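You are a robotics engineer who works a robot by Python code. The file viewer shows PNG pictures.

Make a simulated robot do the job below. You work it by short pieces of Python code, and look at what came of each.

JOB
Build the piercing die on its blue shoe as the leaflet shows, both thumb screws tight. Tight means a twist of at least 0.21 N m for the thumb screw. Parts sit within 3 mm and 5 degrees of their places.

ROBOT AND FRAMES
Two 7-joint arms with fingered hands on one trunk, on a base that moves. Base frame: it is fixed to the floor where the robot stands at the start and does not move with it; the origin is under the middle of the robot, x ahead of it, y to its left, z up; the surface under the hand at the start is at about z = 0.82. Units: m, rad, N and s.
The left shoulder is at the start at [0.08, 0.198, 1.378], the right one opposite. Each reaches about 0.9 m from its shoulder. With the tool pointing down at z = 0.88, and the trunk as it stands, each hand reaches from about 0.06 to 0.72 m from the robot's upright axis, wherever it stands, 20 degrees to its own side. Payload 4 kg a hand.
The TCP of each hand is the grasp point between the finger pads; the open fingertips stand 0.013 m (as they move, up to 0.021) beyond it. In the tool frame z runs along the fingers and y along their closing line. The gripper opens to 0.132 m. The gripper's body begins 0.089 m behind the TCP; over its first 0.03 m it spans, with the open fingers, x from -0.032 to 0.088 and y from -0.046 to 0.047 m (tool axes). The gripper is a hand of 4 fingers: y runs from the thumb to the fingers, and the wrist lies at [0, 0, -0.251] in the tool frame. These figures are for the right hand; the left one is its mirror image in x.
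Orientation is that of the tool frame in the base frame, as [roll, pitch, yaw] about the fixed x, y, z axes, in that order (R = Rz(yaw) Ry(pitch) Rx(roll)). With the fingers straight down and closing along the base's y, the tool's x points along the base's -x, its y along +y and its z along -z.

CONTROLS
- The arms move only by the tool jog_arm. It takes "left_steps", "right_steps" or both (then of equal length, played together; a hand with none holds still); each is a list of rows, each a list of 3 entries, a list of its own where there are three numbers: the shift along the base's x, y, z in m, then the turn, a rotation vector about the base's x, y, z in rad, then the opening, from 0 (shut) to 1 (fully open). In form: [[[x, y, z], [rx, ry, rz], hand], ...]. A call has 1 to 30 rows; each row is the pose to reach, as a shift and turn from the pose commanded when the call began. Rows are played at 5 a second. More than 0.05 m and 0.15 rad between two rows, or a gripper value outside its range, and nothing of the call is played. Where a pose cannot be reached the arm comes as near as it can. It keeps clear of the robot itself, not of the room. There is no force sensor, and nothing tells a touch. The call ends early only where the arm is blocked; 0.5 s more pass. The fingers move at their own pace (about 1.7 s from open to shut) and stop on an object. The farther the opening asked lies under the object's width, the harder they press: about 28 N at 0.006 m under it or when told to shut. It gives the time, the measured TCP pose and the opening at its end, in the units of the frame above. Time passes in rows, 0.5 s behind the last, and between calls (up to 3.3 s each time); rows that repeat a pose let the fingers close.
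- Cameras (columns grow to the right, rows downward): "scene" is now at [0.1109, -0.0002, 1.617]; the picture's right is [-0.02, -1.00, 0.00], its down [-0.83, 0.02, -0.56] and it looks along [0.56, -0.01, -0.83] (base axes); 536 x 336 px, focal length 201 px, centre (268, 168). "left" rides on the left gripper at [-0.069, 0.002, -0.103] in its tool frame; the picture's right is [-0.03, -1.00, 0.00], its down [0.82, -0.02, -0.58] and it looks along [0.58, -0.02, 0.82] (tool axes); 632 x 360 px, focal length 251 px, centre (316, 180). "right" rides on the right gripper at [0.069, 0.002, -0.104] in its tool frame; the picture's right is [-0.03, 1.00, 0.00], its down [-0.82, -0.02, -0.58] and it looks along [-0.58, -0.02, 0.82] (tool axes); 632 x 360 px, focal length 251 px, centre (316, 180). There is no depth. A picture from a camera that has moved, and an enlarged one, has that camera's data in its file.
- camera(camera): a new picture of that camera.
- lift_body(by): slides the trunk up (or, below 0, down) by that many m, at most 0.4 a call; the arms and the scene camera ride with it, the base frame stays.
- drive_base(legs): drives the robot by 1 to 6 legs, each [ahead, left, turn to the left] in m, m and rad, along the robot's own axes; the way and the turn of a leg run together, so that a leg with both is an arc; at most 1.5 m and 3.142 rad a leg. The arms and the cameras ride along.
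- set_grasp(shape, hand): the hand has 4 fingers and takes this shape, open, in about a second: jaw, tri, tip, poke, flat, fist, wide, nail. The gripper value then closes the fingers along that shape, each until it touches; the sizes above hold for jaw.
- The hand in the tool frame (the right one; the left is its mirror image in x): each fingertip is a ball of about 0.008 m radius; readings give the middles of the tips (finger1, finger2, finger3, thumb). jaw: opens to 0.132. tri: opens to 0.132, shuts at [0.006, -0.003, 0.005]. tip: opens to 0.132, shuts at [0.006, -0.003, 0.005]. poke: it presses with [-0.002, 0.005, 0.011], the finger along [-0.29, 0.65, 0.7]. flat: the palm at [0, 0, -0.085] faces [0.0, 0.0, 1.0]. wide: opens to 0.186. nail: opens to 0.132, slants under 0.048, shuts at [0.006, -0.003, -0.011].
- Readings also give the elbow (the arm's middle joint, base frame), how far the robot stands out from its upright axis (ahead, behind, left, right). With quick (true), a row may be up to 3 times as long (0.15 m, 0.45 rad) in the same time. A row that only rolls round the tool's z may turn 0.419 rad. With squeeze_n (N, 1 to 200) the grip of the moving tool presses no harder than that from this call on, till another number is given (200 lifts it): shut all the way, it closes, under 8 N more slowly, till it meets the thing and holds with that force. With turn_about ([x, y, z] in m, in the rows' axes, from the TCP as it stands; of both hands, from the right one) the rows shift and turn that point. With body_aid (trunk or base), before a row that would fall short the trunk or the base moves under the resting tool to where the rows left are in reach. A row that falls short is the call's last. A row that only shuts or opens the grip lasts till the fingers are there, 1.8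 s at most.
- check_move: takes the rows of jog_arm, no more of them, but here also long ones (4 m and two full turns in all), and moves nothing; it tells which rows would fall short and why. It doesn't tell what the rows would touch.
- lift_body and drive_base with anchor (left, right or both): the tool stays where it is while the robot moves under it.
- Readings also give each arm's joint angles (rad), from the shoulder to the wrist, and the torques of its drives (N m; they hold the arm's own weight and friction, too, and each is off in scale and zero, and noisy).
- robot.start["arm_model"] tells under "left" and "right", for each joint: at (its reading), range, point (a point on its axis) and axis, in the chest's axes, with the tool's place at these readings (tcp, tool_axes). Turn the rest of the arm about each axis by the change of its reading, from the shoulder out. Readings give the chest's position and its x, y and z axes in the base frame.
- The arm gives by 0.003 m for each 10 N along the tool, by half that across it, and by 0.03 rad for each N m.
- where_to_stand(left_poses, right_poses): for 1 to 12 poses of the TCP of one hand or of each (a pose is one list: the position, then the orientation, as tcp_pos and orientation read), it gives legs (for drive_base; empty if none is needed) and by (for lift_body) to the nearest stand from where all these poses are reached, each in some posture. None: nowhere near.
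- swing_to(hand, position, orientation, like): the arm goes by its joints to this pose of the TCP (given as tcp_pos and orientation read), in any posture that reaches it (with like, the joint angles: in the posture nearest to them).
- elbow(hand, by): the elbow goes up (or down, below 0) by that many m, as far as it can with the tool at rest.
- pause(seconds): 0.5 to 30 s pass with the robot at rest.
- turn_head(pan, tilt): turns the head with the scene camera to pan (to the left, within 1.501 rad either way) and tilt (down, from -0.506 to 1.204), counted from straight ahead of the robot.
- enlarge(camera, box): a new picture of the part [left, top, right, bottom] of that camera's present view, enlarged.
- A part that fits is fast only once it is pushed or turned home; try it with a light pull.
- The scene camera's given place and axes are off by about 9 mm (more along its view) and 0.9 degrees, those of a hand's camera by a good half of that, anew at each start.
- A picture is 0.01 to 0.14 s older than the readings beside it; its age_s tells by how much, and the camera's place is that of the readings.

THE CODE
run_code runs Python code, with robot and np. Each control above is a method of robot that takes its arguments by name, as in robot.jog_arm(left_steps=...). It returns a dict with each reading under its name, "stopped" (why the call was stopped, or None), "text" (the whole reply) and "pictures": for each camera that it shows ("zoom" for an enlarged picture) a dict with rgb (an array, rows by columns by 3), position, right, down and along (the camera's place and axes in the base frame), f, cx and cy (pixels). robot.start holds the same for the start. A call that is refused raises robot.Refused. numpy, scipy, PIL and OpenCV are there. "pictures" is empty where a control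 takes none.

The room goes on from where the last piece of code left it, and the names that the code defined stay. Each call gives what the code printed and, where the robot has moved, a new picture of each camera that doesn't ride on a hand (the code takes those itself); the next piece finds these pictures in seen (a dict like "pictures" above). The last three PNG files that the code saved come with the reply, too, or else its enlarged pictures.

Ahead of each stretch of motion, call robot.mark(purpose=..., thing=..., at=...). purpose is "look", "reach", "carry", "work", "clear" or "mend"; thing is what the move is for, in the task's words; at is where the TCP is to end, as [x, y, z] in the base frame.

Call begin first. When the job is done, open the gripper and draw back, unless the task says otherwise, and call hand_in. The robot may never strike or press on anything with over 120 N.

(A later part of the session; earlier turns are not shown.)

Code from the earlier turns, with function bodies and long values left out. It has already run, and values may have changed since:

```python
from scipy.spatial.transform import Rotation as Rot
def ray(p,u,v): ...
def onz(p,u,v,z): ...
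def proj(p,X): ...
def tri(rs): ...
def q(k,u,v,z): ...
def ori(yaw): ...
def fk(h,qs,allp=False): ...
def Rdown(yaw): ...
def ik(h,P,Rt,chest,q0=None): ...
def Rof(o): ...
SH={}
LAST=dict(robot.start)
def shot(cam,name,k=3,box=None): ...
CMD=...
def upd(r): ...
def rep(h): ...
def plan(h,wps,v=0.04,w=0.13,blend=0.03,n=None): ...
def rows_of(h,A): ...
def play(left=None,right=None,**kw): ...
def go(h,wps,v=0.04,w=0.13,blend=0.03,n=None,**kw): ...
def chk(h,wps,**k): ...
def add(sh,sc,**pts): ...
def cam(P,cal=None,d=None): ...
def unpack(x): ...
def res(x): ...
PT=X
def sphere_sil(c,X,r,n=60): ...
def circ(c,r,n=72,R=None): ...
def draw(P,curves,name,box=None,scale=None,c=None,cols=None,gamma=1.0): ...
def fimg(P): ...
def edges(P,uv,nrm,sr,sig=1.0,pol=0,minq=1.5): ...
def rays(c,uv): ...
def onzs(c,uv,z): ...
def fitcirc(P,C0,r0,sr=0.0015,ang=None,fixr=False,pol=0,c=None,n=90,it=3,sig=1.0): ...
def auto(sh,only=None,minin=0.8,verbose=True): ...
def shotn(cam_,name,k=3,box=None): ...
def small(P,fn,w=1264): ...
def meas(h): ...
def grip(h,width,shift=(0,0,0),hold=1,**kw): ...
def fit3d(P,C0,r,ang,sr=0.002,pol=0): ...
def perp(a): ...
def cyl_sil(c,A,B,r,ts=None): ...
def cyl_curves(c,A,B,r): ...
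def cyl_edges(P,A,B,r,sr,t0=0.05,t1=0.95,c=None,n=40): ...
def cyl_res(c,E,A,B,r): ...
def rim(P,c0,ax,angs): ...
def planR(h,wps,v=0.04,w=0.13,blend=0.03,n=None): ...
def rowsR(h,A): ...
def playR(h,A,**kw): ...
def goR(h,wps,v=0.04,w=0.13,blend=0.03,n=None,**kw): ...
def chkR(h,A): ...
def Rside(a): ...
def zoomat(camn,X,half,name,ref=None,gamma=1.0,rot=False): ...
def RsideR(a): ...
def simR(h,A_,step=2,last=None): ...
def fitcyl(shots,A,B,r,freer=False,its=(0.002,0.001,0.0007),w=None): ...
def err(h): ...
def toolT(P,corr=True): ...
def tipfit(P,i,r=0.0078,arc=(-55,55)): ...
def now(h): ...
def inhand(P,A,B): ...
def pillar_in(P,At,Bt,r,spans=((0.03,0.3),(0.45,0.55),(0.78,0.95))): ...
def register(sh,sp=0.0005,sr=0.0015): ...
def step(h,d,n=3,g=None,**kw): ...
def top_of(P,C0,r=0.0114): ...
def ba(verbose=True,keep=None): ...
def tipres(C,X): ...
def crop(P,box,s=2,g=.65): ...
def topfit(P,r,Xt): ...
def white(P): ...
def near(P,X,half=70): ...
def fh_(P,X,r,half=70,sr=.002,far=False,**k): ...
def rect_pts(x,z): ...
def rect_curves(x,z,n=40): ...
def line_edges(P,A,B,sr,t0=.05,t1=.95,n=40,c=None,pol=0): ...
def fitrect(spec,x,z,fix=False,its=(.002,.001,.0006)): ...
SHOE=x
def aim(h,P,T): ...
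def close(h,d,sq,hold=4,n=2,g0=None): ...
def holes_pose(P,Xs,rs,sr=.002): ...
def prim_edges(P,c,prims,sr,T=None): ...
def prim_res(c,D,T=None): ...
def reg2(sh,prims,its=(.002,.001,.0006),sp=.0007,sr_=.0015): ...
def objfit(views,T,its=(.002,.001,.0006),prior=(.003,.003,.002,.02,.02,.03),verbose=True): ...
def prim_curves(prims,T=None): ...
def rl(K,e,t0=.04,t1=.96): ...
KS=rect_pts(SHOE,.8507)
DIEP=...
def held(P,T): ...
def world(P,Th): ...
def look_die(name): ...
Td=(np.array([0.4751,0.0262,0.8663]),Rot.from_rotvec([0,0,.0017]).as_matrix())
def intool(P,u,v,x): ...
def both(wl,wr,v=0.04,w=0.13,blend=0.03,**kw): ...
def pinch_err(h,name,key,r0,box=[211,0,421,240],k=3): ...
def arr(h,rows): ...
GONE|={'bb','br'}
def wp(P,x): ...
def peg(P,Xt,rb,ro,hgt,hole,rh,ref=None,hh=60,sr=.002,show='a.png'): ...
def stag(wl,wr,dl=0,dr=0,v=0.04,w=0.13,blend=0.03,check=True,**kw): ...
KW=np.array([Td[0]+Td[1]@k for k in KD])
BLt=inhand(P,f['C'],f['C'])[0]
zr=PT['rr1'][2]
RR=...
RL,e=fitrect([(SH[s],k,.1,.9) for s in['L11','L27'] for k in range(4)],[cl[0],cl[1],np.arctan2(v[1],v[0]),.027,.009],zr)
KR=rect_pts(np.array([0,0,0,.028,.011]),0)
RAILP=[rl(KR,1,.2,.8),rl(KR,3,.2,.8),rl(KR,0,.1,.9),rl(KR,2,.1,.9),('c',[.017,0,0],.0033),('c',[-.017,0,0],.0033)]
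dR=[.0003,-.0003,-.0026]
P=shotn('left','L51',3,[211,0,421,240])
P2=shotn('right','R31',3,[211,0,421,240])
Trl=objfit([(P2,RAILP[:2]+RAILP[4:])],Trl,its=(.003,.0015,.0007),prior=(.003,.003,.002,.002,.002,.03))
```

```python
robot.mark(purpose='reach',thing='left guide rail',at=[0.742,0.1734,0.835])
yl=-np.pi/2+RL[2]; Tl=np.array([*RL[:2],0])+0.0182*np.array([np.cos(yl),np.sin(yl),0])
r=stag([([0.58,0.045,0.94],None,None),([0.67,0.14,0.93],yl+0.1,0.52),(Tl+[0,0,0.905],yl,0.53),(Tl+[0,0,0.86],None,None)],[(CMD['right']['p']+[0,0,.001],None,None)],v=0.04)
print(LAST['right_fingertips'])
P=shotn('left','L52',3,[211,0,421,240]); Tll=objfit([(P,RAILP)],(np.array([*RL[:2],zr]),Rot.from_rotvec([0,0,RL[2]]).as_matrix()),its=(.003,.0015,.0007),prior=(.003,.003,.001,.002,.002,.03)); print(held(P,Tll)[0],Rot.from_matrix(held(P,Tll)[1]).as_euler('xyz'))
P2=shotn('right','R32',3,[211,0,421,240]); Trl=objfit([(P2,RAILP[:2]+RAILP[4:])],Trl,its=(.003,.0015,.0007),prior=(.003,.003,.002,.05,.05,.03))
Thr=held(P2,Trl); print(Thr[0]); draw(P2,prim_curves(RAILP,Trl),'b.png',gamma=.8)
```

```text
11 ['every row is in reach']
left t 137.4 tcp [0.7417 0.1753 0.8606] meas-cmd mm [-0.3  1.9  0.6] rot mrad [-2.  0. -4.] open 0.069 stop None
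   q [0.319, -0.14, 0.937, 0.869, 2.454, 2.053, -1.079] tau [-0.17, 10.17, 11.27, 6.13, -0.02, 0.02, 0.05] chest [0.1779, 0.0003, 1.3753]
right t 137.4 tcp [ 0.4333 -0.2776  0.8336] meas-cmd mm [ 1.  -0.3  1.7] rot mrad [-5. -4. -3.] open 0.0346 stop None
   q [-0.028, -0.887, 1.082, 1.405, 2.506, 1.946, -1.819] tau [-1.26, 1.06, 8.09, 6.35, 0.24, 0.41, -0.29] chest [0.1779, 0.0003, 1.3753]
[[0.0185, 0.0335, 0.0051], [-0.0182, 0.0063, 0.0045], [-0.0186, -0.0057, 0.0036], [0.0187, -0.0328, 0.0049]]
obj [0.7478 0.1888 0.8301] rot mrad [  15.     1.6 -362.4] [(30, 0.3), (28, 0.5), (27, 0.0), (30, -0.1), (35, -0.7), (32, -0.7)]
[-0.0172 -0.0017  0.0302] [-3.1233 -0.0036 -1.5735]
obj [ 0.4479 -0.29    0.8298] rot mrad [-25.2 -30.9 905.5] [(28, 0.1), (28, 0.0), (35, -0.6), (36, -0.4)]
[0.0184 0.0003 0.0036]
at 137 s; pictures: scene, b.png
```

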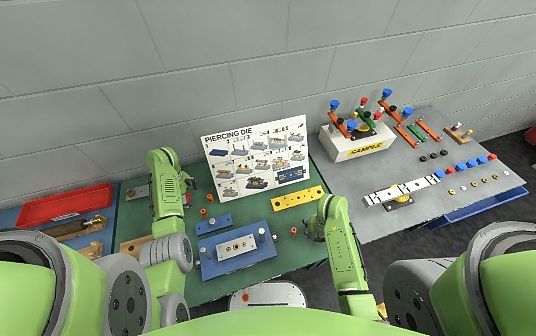

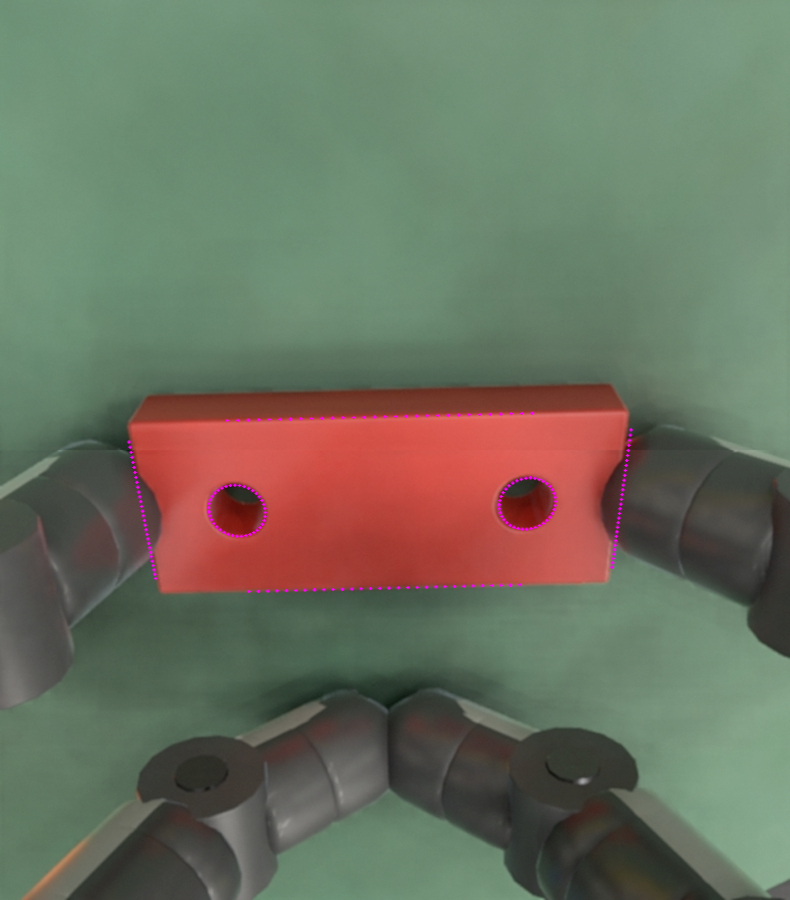

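```python
play(left=arr('left',[([.0004,-.0005,-.005],None),([.0008,-.001,-.013],.51),([.0009,-.0011,-.021],.5),([.0009,-.0011,-.0255],.5),([.0009,-.0011,-.027],.5)]),right=arr('right',[([0,0,.002],0),([0,0,.006],0),([0,0,.012],0),([0,0,.018],0),([0,0,.022],0)]))
print(LAST['left_fingertips'],LAST['right_fingertips'])
P=shotn('left','L53',3,[211,0,421,240]); Tll=objfit([(P,RAILP)],Tll,its=(.003,.0015,.0007),prior=(.003,.003,.002,.002,.002,.03)); print(held(P,Tll)[0]); draw(P,prim_curves(RAILP,Tll),'a.png',gamma=.8)
RAILH=RAILP[:2]+RAILP[4:]+[rl(KR-[0,0,.01],1,.15,.85)]
P2=shotn('right','R33',3,[211,0,421,240]); Trl=objfit([(P2,RAILH[:4])],world(P2,Thr),its=(.003,.0015,.0007),prior=(.003,.003,.002,.05,.05,.03))
Thr=held(P2,Trl); print(Thr[0]); draw(P2,prim_curves(RAILP,Trl),'b.png',gamma=.8)
```

```text
left t 138.9 tcp [0.7437 0.1718 0.8352] meas-cmd mm [ 0.8 -0.5  2.2] rot mrad [-1.  2. -4.] open 0.0658 stop None
   q [0.312, -0.094, 0.853, 0.846, 2.501, 1.962, -1.023] tau [-0.06, 9.71, 9.94, 4.85, 0.04, 0.13, 0.0] chest [0.1777, -0.0001, 1.3754]
right t 138.9 tcp [ 0.4321 -0.2786  0.854 ] meas-cmd mm [-0.2 -1.3  0.1] rot mrad [ 2. -2. -4.] open 0.0346 stop None
   q [-0.021, -0.922, 1.136, 1.435, 2.473, 2.019, -1.866] tau [-1.58, 1.16, 10.12, 7.99, -0.12, 0.26, -0.25] chest [0.1777, -0.0001, 1.3754]
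[[-0.0181, 0.0407, 0.006], [0.0176, 0.0404, 0.0051], [0.0182, -0.0397, 0.006], [-0.0186, -0.0411, 0.006]] [[0.0185, 0.0335, 0.0051], [-0.0182, 0.0063, 0.0045], [-0.0186, -0.0057, 0.0036], [0.0187, -0.0328, 0.0049]]
obj [0.7477 0.1893 0.8313] rot mrad [  17.7    1.3 -361.6] [(29, 0.3), (27, 0.3), (28, 0.0), (30, -0.0), (35, -1.0), (30, -1.0)]
[-0.0191  0.0015  0.0045]
obj [ 0.446  -0.2901  0.8499] rot mrad [-38.1 -21.1 913.8] [(28, 0.1), (30, 0.1), (35, -0.9), (37, -0.8)]
[0.0185 0.0002 0.0038]
at 139 s; pictures: scene, a.png, b.png
```

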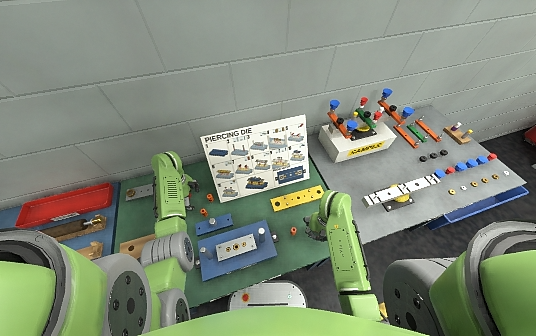

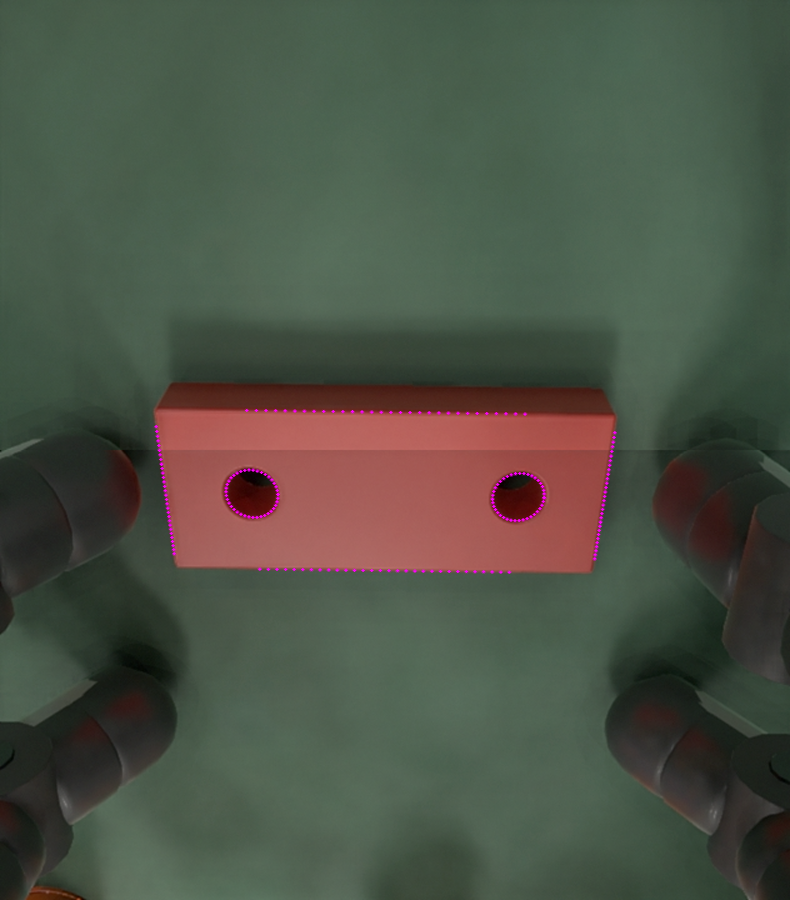

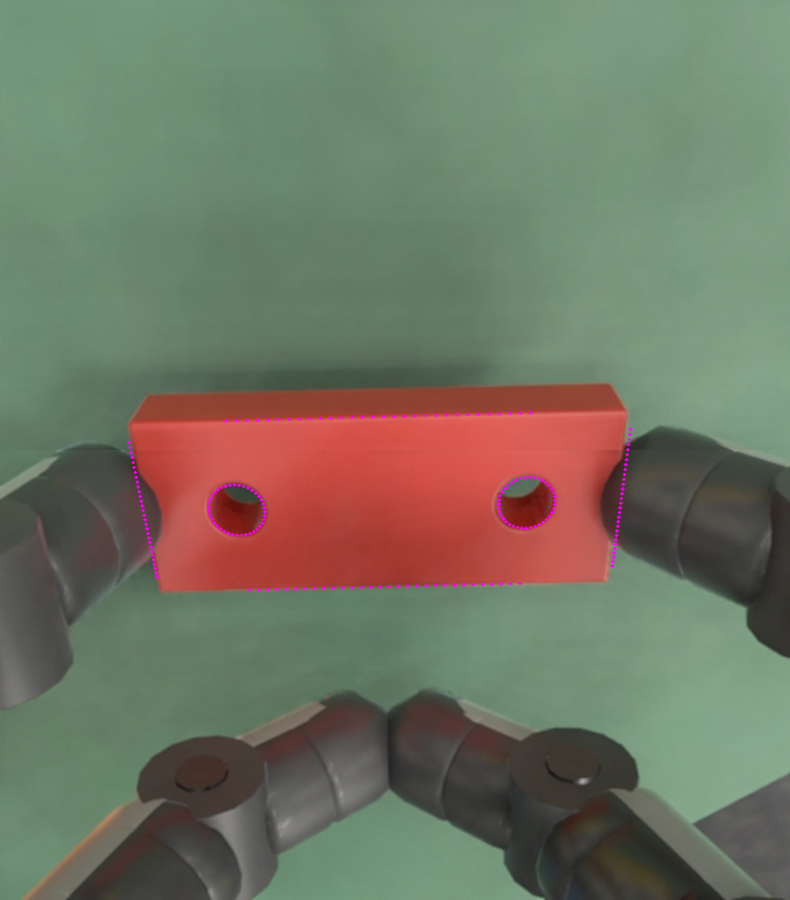

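```python
robot.mark(purpose='carry',thing='right guide rail',at=[0.4754,-0.0123,0.881]); GONE|={'rr1','rr2','rl1','rl2'}
Trl=objfit([(P2,RAILH[:4])],(Trl[0],Rot.from_rotvec([0,0,.9138]).as_matrix()),prior=(.003,.003,.002,.0003,.0003,.03)); Thr=held(P2,Trl); print(Thr[0],Rot.from_matrix(Thr[1]).as_euler('xyz'))
yr=CMD['right']['yaw']-(0.9138-0.0017); p=CMD['right']['p']
AR=plan('right',[([p[0]+.005,p[1]+.01,0.93],None,None),([0.47,-0.15,0.995],yr+0.15,None),([0.476,-0.012,0.995],yr,None),([0.476,-0.012,0.894],None,None)],v=0.035)
dL=[.0008,.0,-.0003]; AL=arr('left',[(dL,0)]*len(AR))
t=robot.check_move(right_steps=rows_of('right',AR))['text'].split('\n')[0]; print(t)
if 'every' in t:
    play(left=AL,right=AR,squeeze_n=8); print(LAST['left_fingertips'],LAST['right_fingertips'])
    P2=shotn('right','R34',3); draw(P2,prim_curves(RAILP,world(P2,Thr))+rect_curves(SHOE,.8507),'b.png',gamma=.8)
    P=shotn('left','L54',3,[211,0,421,240]); small(P,'a.png',500)
```

```text
obj [ 0.4455 -0.2896  0.8484] rot mrad [ -0.1  -0.  916.1] [(22, 0.7), (28, 0.3), (32, -0.8), (29, -0.8)]
[0.0178 0.0001 0.0052] [ 3.1402 -0.0025 -1.5702]
every row is in reach
left t 142.7 tcp [0.7436 0.1725 0.8348] meas-cmd mm [-0.1  0.2  2.1] rot mrad [ 2.  5. -3.] open 0.0332 stop None
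   q [0.311, -0.082, 0.829, 0.86, 2.496, 1.967, -1.021] tau [0.17, 9.51, 9.34, 4.83, 0.19, -0.26, 0.02] chest [0.1786, 0.001, 1.3768]
right t 142.7 tcp [ 0.4764 -0.0067  0.8976] meas-cmd mm [0.4 5.3 3.6] rot mrad [-4. -4. -3.] open 0.0346 stop None
   q [-0.929, -0.468, 1.011, 1.297, 2.278, 2.328, -0.234] tau [-0.76, 6.57, 11.48, 8.12, 0.02, 0.02, -0.34] chest [0.1786, 0.001, 1.3768]
[[-0.0177, 0.0366, 0.0063], [0.0179, 0.0062, 0.0043], [0.0173, -0.0053, 0.0037], [-0.0182, -0.0323, 0.0048]] [[0.0185, 0.0335, 0.0051], [-0.0182, 0.0063, 0.0045], [-0.0186, -0.0057, 0.0036], [0.0187, -0.0328, 0.0049]]
at 143 s; pictures: scene, b.png, a.png
```

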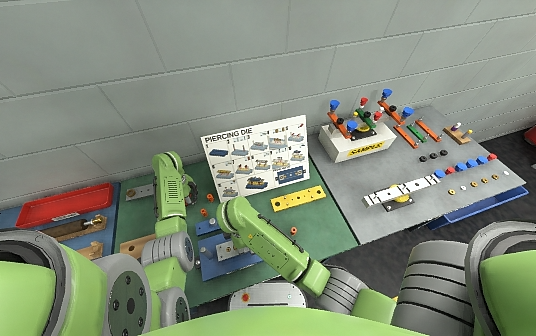

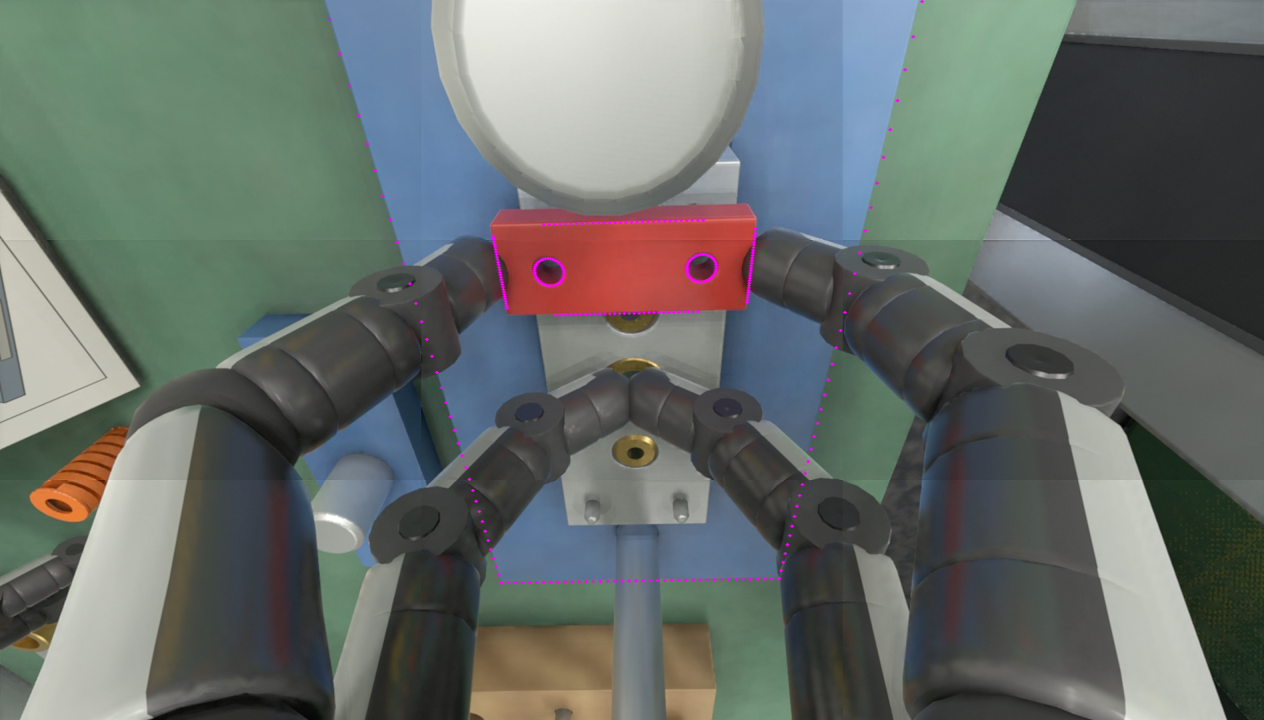

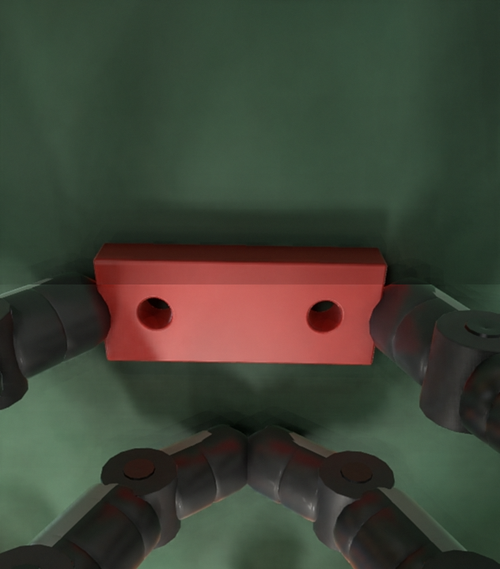

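```python
DRR=[rl(KW,1,.05,.95),rl(KW,0,.85,.99),rl(KW,2,.01,.15),rl(KW,0,.35,.5),rl(KW,2,.5,.68),rl(KW,0,.03,.1),rl(KW,2,.9,.98),rl(KW,3,.02,.12),rl(KS,0,.3,.5),rl(KS,2,.5,.7),rl(KS,1,.15,.4),rl(KS,1,.6,.9)]
reg2('R34',DRR,(.003,.0015,.0007),sp=.0015); T_=world(P2,Thr); tgt=Td[0]+Td[1]@[0,-.057,0]; print(toolT(P2)[0],T_[0],tgt,Rot.from_matrix(T_[1]).as_rotvec())
draw(P2,prim_curves(DRR),'a.png',[700,150,1250,900],gamma=.8)
```

```text
reg2 R34 [ 0.7 -0.4 -1.3 -1.4 -0.6 -2.4] 0 [(23, -0.6), (26, 0.2), (27, 0.3), (28, -0.2), (29, -0.1), (17, 0.3), (21, 0.3), (20, -0.2), (7, 0.5), (14, -0.3), (22, 0.0), (23, 0.3)]
[ 0.4758 -0.0096  0.8975] [ 0.4758 -0.0274  0.8923] [ 0.4752 -0.0308  0.8663] [-0.0036 -0.0008  0.0063]
at 143 s; pictures: a.png
```

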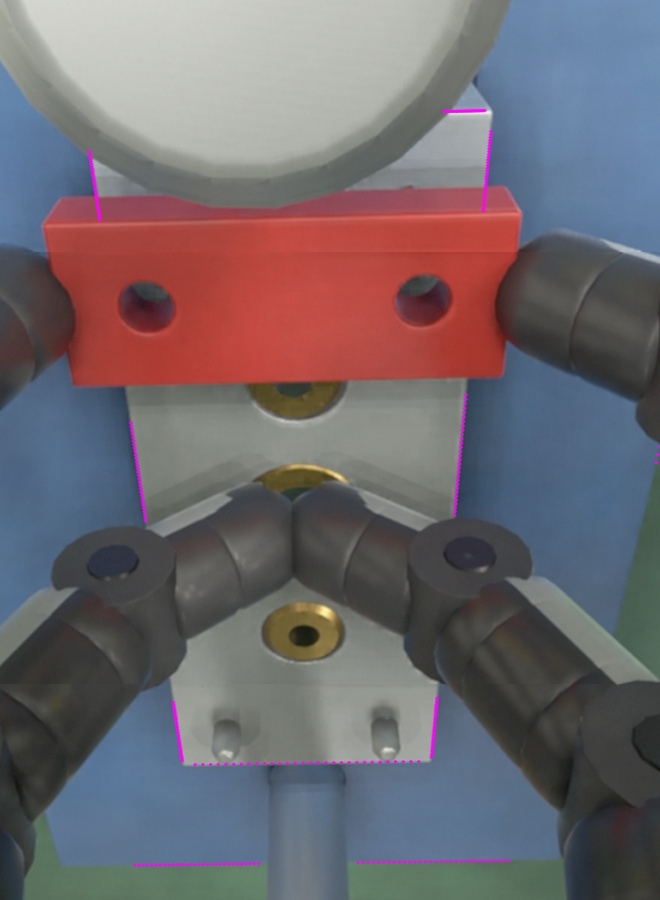

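```python
play(left=arr('left',[([0,0,.003],0),([0,0,.010],0),([0,0,.02],0),([0,0,.028],0)]),right=arr('right',[([-.0002,-.001,-.001],0),([-.0003,-.002,-.004],0),([-.0003,-.0024,-.0062],0),([-.0003,-.0024,-.0062],0)]))
DRR2=[DRR[i] for i in(0,1,2,3,4,8,9,10,11)]
P2=shotn('right','R35',3); reg2('R35',DRR2,(.003,.0015,.0007),sp=.0015); T_=world(P2,Thr); print(toolT(P2)[0],T_[0],tgt-T_[0],Rot.from_matrix(T_[1]).as_rotvec())
draw(P2,prim_curves(DRR2)+prim_curves(RAILP,T_),'b.png',[500,0,1400,950],gamma=.8)
P=shotn('left','L55',3,[211,0,421,240]); t,R=toolT(P)
Tll=objfit([(P,RAILH[:4])],(t+R@[-.019,0,.005],Rot.from_rotvec([0,0,-.36]).as_matrix()),its=(.003,.0015,.0007),prior=(.003,.003,.001,.0003,.0003,.03)); Thl=held(P,Tll); print(Thl[0],Rot.from_matrix(Thl[1]).as_euler('xyz'),LAST['left_fingertips']); draw(P,prim_curves(RAILP+RAILH[4:],Tll),'a.png',[50,230,600,560],gamma=.7)
```

```text
left t 144.7 tcp [0.746  0.1718 0.8594] meas-cmd mm [ 2.3 -0.5 -1.3] rot mrad [-4.  2. -4.] open 0.0327 stop None
   q [0.314, -0.113, 0.902, 0.883, 2.45, 2.058, -1.075] tau [0.22, 10.95, 11.52, 6.13, 0.0, -0.08, 0.04] chest [0.1783, 0.0006, 1.3772]
right t 144.7 tcp [ 0.475  -0.0121  0.8901] meas-cmd mm [-0.7  2.3  2.3] rot mrad [-4. -4. -3.] open 0.0346 stop None
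   q [-0.922, -0.476, 0.993, 1.311, 2.293, 2.304, -0.227] tau [-0.38, 7.08, 12.01, 7.11, -0.13, 0.18, -0.31] chest [0.1783, 0.0006, 1.3772]
reg2 R35 [ 0.1 -2.  -1.2 -4.  -0.5 -1.5] 0 [(26, -0.0), (29, 0.1), (30, 0.1), (21, -0.4), (18, -0.0), (17, 0.2), (18, -0.2), (20, -0.1), (27, 0.1)]
[ 0.4748 -0.0149  0.8905] [ 0.4748 -0.0327  0.8853] [ 0.0004  0.0019 -0.019 ] [-0.0015 -0.0003  0.0073]
obj [0.7484 0.1901 0.8556] rot mrad [   0.1   -0.  -366.6] [(29, 0.3), (27, 0.5), (31, -1.4), (27, -1.3)]
[-0.0188  0.0018  0.0044] [-3.139   0.0013 -1.568 ] [[-0.0183, 0.0354, 0.0047], [0.0179, 0.0062, 0.0043], [0.0173, -0.0053, 0.0037], [-0.0182, -0.0323, 0.0048]]
at 145 s; pictures: scene, b.png, a.png
```

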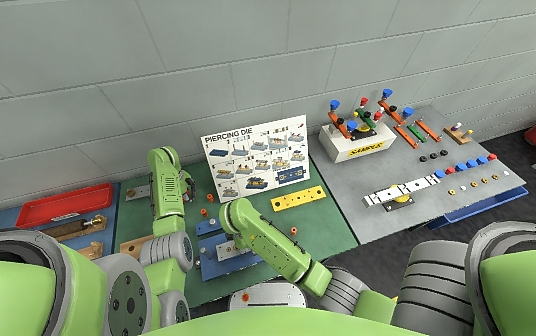

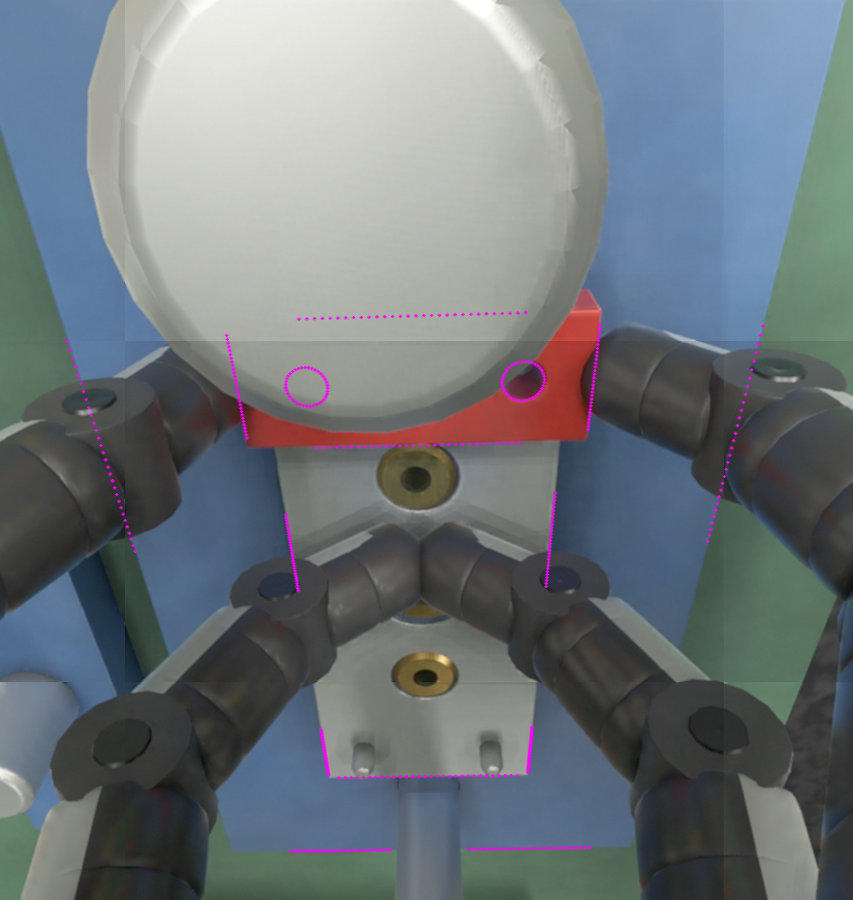

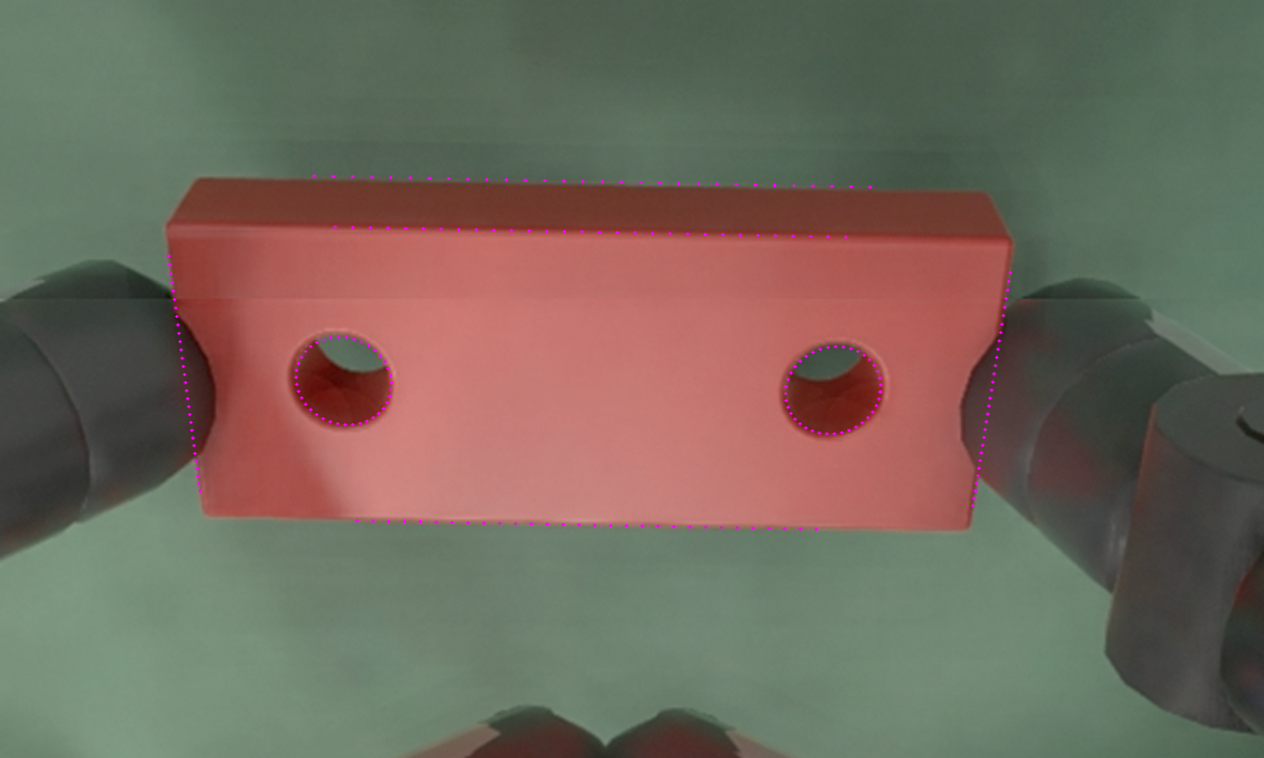

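```python
reg2('L51',[rl(KW,0,.05,.95),rl(KW,2,.05,.95),rl(KW,3,.05,.95),('c',PT['Dl'],.0087,('n',60,180)),('c',PT['Dc'],.0122,('n',60,180))][:3],(.003,.0015,.0007),sp=.001)
Pq=SH['L51']; BORE={}
for n,r_ in(('Dl',.0031),('Dc',.00615),('Dr',.0031)):
    f=fitcirc(Pq,PT[n],r_,.002); BORE[n]=('c',f['C'],f['r']); print(n,np.round((f['C']-PT[n])*1e3,2),f['r']*2,f['inl'])
c=cam(Pq); print([np.round(Td[1].T@(onz(c,u*632/600,v*632/600,.8733)-Td[0])*1e3,1) for u,v in[(197,147),(359,147),(223,567),(334,567)]])
print('near edge',np.median(onzs(c,line_edges(Pq,KW[1],KW[2],.0015),.8663)[:,1])-Td[0][1])
reg2('R35',DRR2+[BORE['Dr'],BORE['Dl']]*2,(.002,.001,.0007),sp=.0015); T_=world(P2,Thr); print(toolT(P2)[0],T_[0],tgt-T_[0])
draw(Pq,prim_curves(list(BORE.values()))+[KW],'a.png',gamma=.8)
```

```text
reg2 L51 [-0.1 -0.7 -2.3 -0.4  0.6 -1.1] 0 [(29, 0.1), (29, 0.1), (29, 0.0)]
Dl [-0.16  0.87  0.  ] 0.006162166175379243 0.9888888888888889
Dc [-0.36 -0.93  0.  ] 0.012085715315577568 0.9777777777777777
Dr [0.45 0.44 0.  ] 0.0059471631472940815 0.9777777777777777
[array([-17.3,  57.5,   7. ]), array([16.9, 58. ,  7. ]), array([-17.1, -57.7,   7. ]), array([ 16.7, -57.1,   7. ])]
near edge 0.07034399961570342
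reg2 R35 [ 0.2 -1.3 -0.8 -2.3 -1.3 -1.5] 0 [(20, -0.5), (25, 0.2), (28, 0.3), (22, -0.2), (20, -0.0), (10, 0.4), (17, -0.5), (20, -0.0), (18, 0.2), (33, -0.6), (36, 0.3), (33, -0.6), (36, 0.3)]
[ 0.4747 -0.0143  0.8905] [ 0.4747 -0.0321  0.8852] [ 0.0005  0.0013 -0.0189]
at 145 s; pictures: a.png
```

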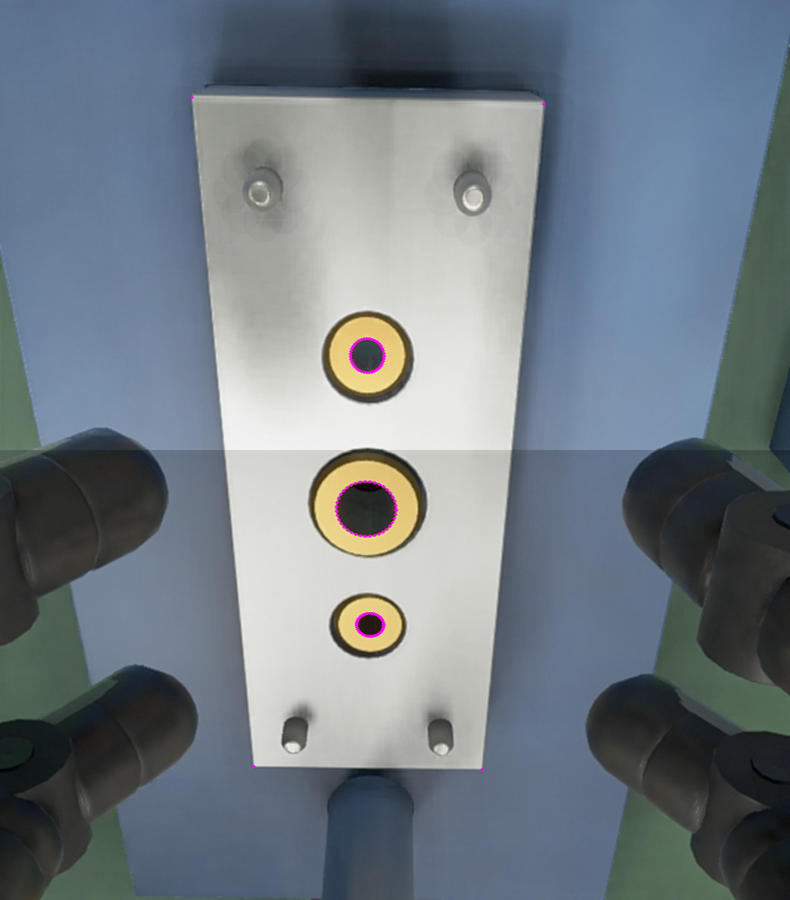

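```python
tgt=Td[0]+Td[1]@[0,-.0574,0]
play(right=arr('right',[([.0003,.0006,-.001],0),([.0003,.0006,-.003],0),([.0003,.0006,-.0055],0),([.0003,.0006,-.008],0)]))
P2=shotn('right','R36',3); reg2('R36',DRR2+[BORE['Dr'],BORE['Dl']]*2,(.003,.0015,.0007),sp=.0015); T_=world(P2,Thr); print(toolT(P2)[0],T_[0],tgt-T_[0])
draw(P2,prim_curves(RAILP,T_),'b.png',[500,0,1400,950],gamma=.8)
zoomat('scene',[.475,-.03,.875],20,'a.png')
```

```text
right t 145.8 tcp [ 0.4761 -0.0121  0.8799] meas-cmd mm [0.1 1.7 0.1] rot mrad [-4. -4. -3.] open 0.0346 stop None
   q [-0.923, -0.463, 0.962, 1.307, 2.316, 2.271, -0.204] tau [-0.78, 6.77, 11.48, 8.07, -0.09, 0.09, -0.33] chest [0.1783, 0.0007, 1.3772]
reg2 R36 [ 0.2 -1.2 -1.4 -1.8 -1.1 -2.2] 0 [(24, -0.4), (24, 0.1), (27, 0.2), (10, -0.3), (13, -0.1), (13, 0.2), (15, -0.4), (27, -0.1), (19, 0.2), (5, 0.6), (32, 0.1), (5, 0.6), (32, 0.1)]
[ 0.475  -0.0138  0.8818] [ 0.475  -0.0315  0.8765] [ 0.0002  0.0003 -0.0102]
at 146 s; pictures: scene, b.png, a.png
```

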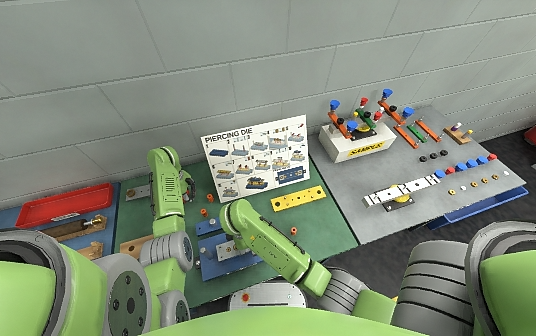

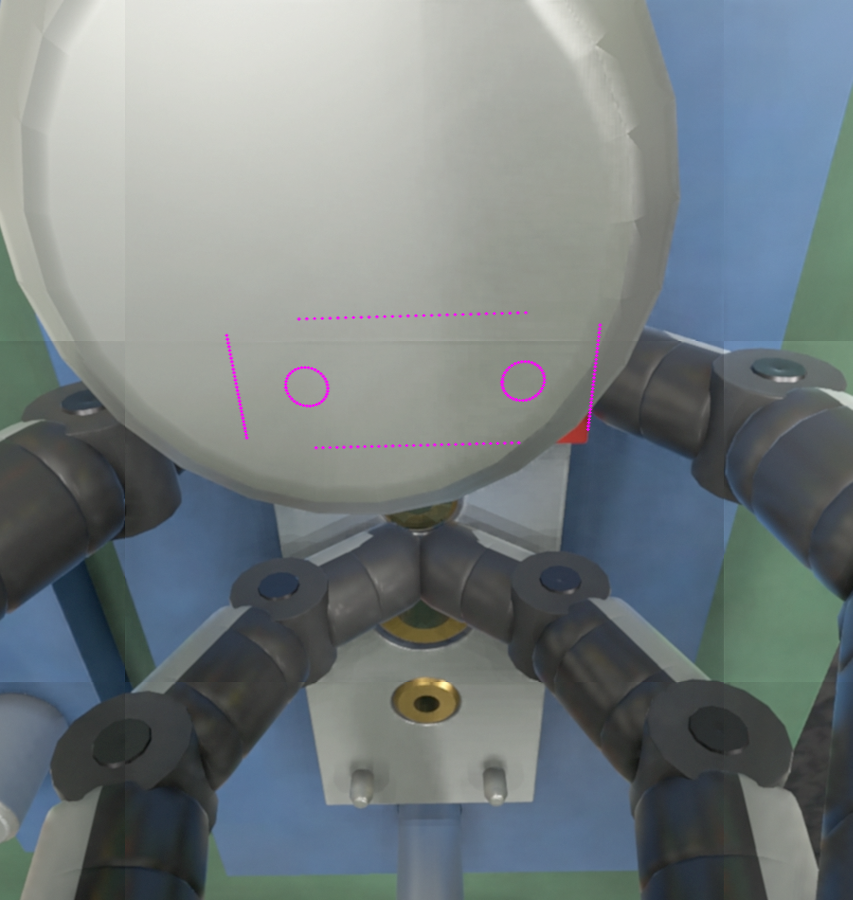

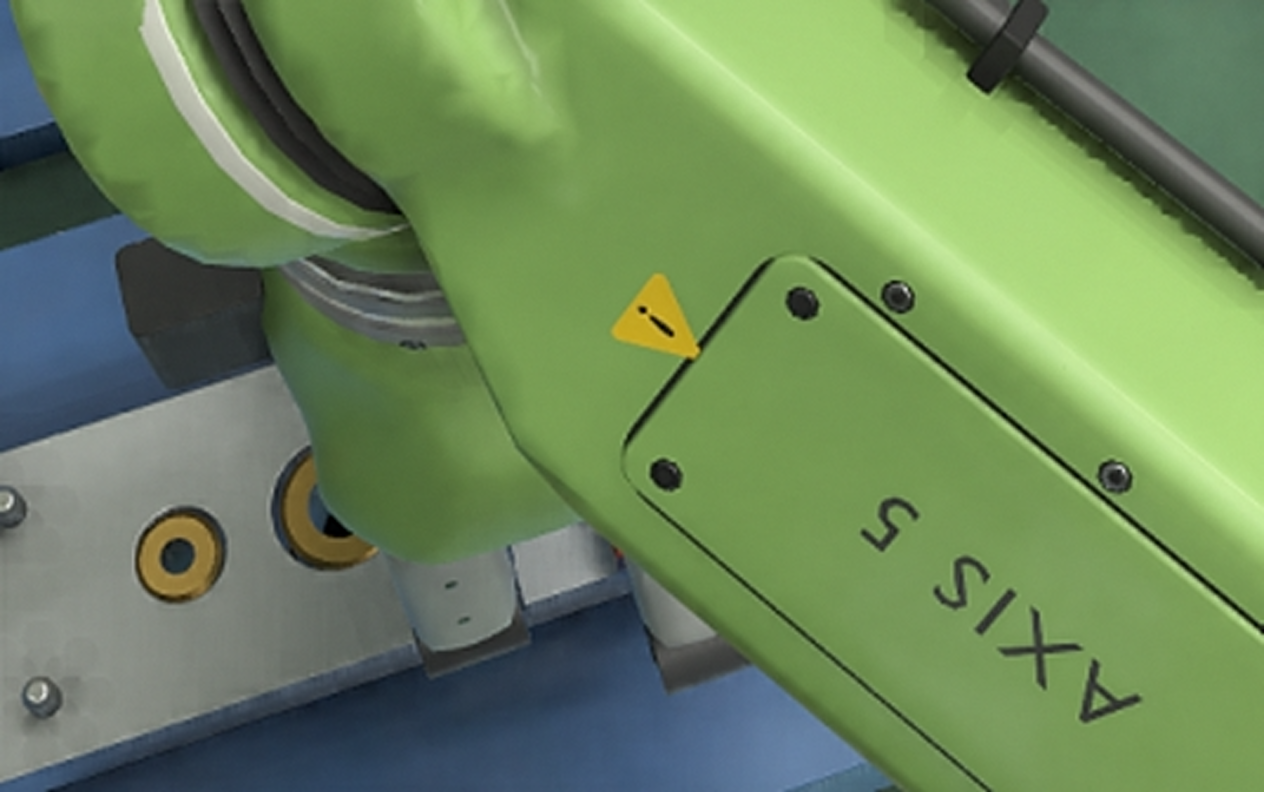

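```python
robot.mark(purpose='clear',thing='right guide rail',at=[0.485,-0.005,0.99])
play(right=arr('right',[([0,0,0],.5),([0,0,.001],.53),([0,0,.008],.53),([0,0,.025],.53),([.003,.002,.05],.53),([.008,.004,.075],.53),([.012,.005,.09],.53)]))
P2=shotn('right','R37',3,[211,0,421,240]); small(P2,'b.png',700)
for s_,tt in [('L29',86.1),('L30',87.2),('L31',91.9),('L32',92.9),('L33',93.7)]:
    Pq=SH[s_]; t,R=toolT(Pq); T_=objfit([(Pq,DIEP[:5])],(t+R@[-.0004,.0005,-.002],R@Rdown(-np.pi/2).T),prior=(.003,.003,.01,.001,.001,.03),verbose=False); print(s_,tt,held(Pq,T_)[0])
KY=None
YP,e=fitrect([(SH['R1'],0,.05,.7),(SH['R1'],2,.3,.95),(SH['R1'],1,.05,.95)]+[(SH[s],k,.05,.95) for s in['S3','L15','L36'] for k in range(4) if not(s=='S3' and k==3)],[PT['yc'][0],PT['yc'][1],-.009,.025,.118],PT['yc'][2]); print(YP,e)
draw(SH['R1'],rect_curves(YP,PT['yc'][2]),'a.png',[650,0,1200,720])
```

```text
right t 148.7 tcp [ 0.487  -0.0089  0.9708] meas-cmd mm [-1.  -0.1  1. ] rot mrad [-4. -4. -3.] open 0.0693 stop None
   q [-0.913, -0.522, 1.286, 1.21, 2.073, 2.597, -0.454] tau [-0.91, 7.93, 11.66, 7.23, 0.07, 0.1, -0.2] chest [0.1784, 0.0007, 1.3772]
L29 86.1 [ 0.0004  0.0004 -0.0018]
L30 87.2 [ 0.0005  0.0004 -0.0013]
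L31 91.9 [ 0.0009  0.0004 -0.0005]
L32 92.9 [ 0.0008  0.0004 -0.0005]
L33 93.7 [ 0.0008  0.0004 -0.0005]
[ 0.6025 -0.2775 -0.0094  0.0244  0.1204] [(1, 33, -0.15), (0, 4, 0.3), (1, 39, 0.0), (2, 1, -0.65), (1, 31, 0.14), (3, 37, -0.12), (0, 2, -0.03), (1, 40, 0.01), (2, 2, 0.13), (3, 33, 0.21)]
at 149 s; pictures: scene, b.png, a.png
```

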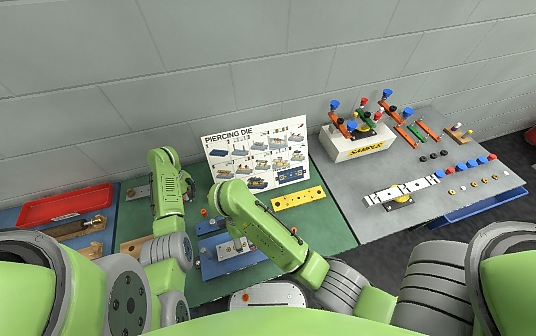

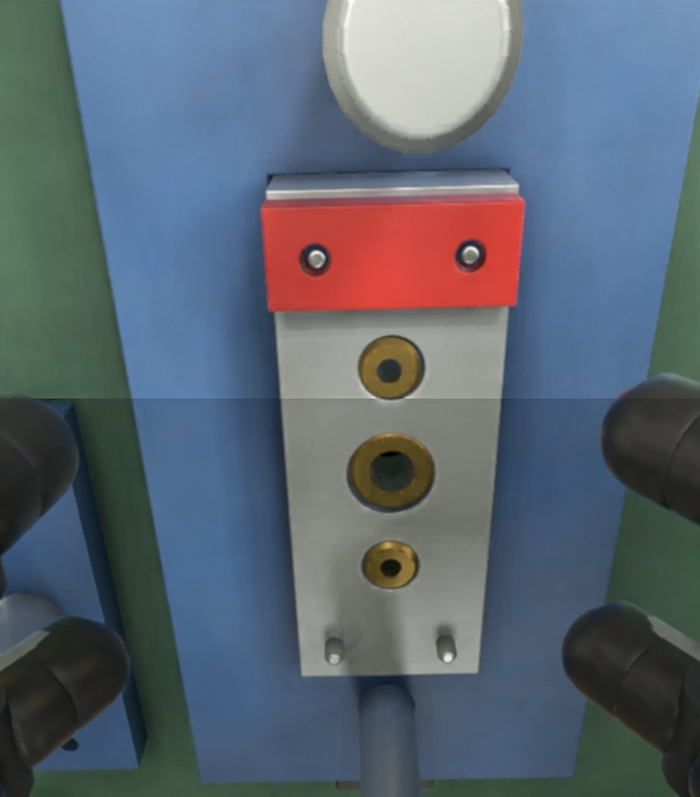

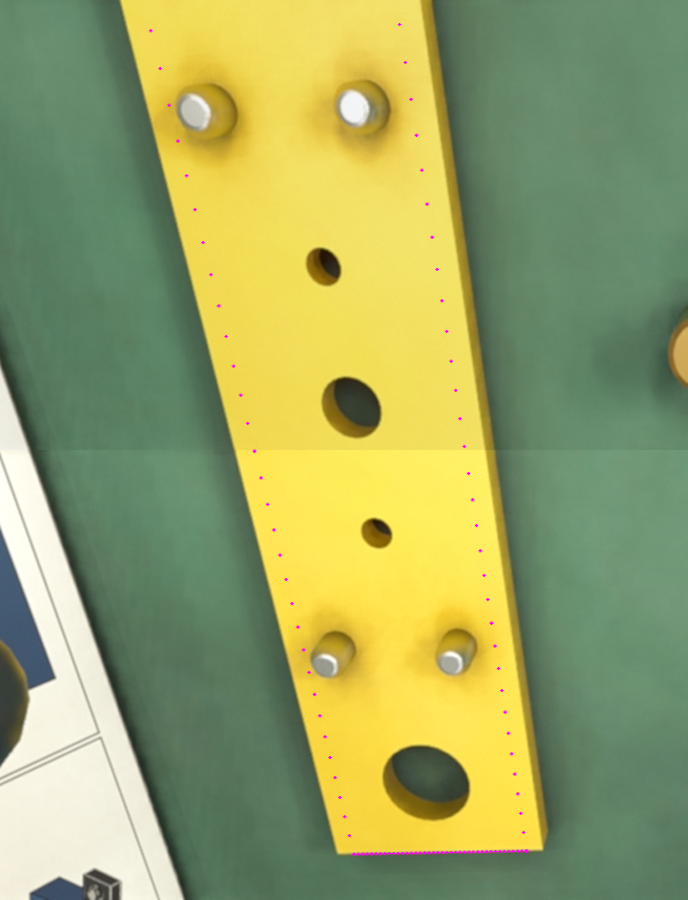

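```python
zy=PT['yc'][2]
YP,e=fitrect([(SH['R1'],0,.05,.7),(SH['R1'],1,.05,.95)]+[(SH[s],k,.05,.95) for s in['S3','L15','L36'] for k in range(4) if not(s=='S3' and k==3)],[PT['yc'][0],PT['yc'][1],-.009,.028,.1204],zy); print(YP,e)
robot.mark(purpose='carry',thing='left guide rail',at=[0.4768,0.0648,0.881])
yl=CMD['left']['yaw']+(0.0017+0.3666); pl=CMD['left']['p']; yy=np.pi/2+YP[2]
r=stag([([pl[0]-.003,pl[1],0.91],None,None),([0.68,0.14,0.925],yl-.1,None),([0.58,0.066,0.925],yl,None),([0.477,0.065,0.92],None,None),([0.477,0.065,0.8945],None,None)],
       [([0.50,-0.04,1.0],CMD['right']['yaw']-0.3,None),([0.57,-0.22,1.0],np.pi,0.56),([YP[0],YP[1],0.93],yy,None),([YP[0],YP[1],0.865],None,None)],10,0,v=0.035,w=0.145)
if r:
    P=shotn('left','L56',3); draw(P,prim_curves(RAILP,world(P,Thl))+[KW],'a.png',gamma=.8)
    P2=shotn('right','R38',3); draw(P2,rect_curves(YP,zy),'b.png',gamma=.8)
```

```text
[ 0.6024 -0.2775 -0.0098  0.0291  0.1204] [(0, 31, -0.0), (1, 29, -0.15), (0, 38, 0.03), (1, 37, -0.03), (2, 36, -0.08), (0, 39, -0.04), (1, 33, 0.15), (2, 23, 0.16), (3, 37, -0.1), (0, 40, 0.01), (1, 40, 0.0), (2, 40, -0.0), (3, 32, 0.22)]
25 ['every row is in reach']
left t 154.2 tcp [0.4772 0.0667 0.8966] meas-cmd mm [0.2 1.7 2.1] rot mrad [-2. -2. -6.] open 0.0327 stop None
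   q [-0.244, -0.949, 0.885, 1.89, 2.299, 2.302, -0.3] tau [0.35, -0.47, 7.25, 5.91, -0.04, -0.02, 0.01] chest [0.1783, 0.0005, 1.3731]
right t 154.2 tcp [ 0.598  -0.2777  0.865 ] meas-cmd mm [-4.4 -0.2  0. ] rot mrad [1. 3. 1.] open 0.0722 stop None
   q [-0.138, 0.115, 0.216, 1.546, 2.227, 2.407, 2.077] tau [-1.5, 10.64, 10.03, 7.43, 0.1, 0.05, -0.3] chest [0.1783, 0.0005, 1.3731]
at 154 s; pictures: scene, a.png, b.png
```

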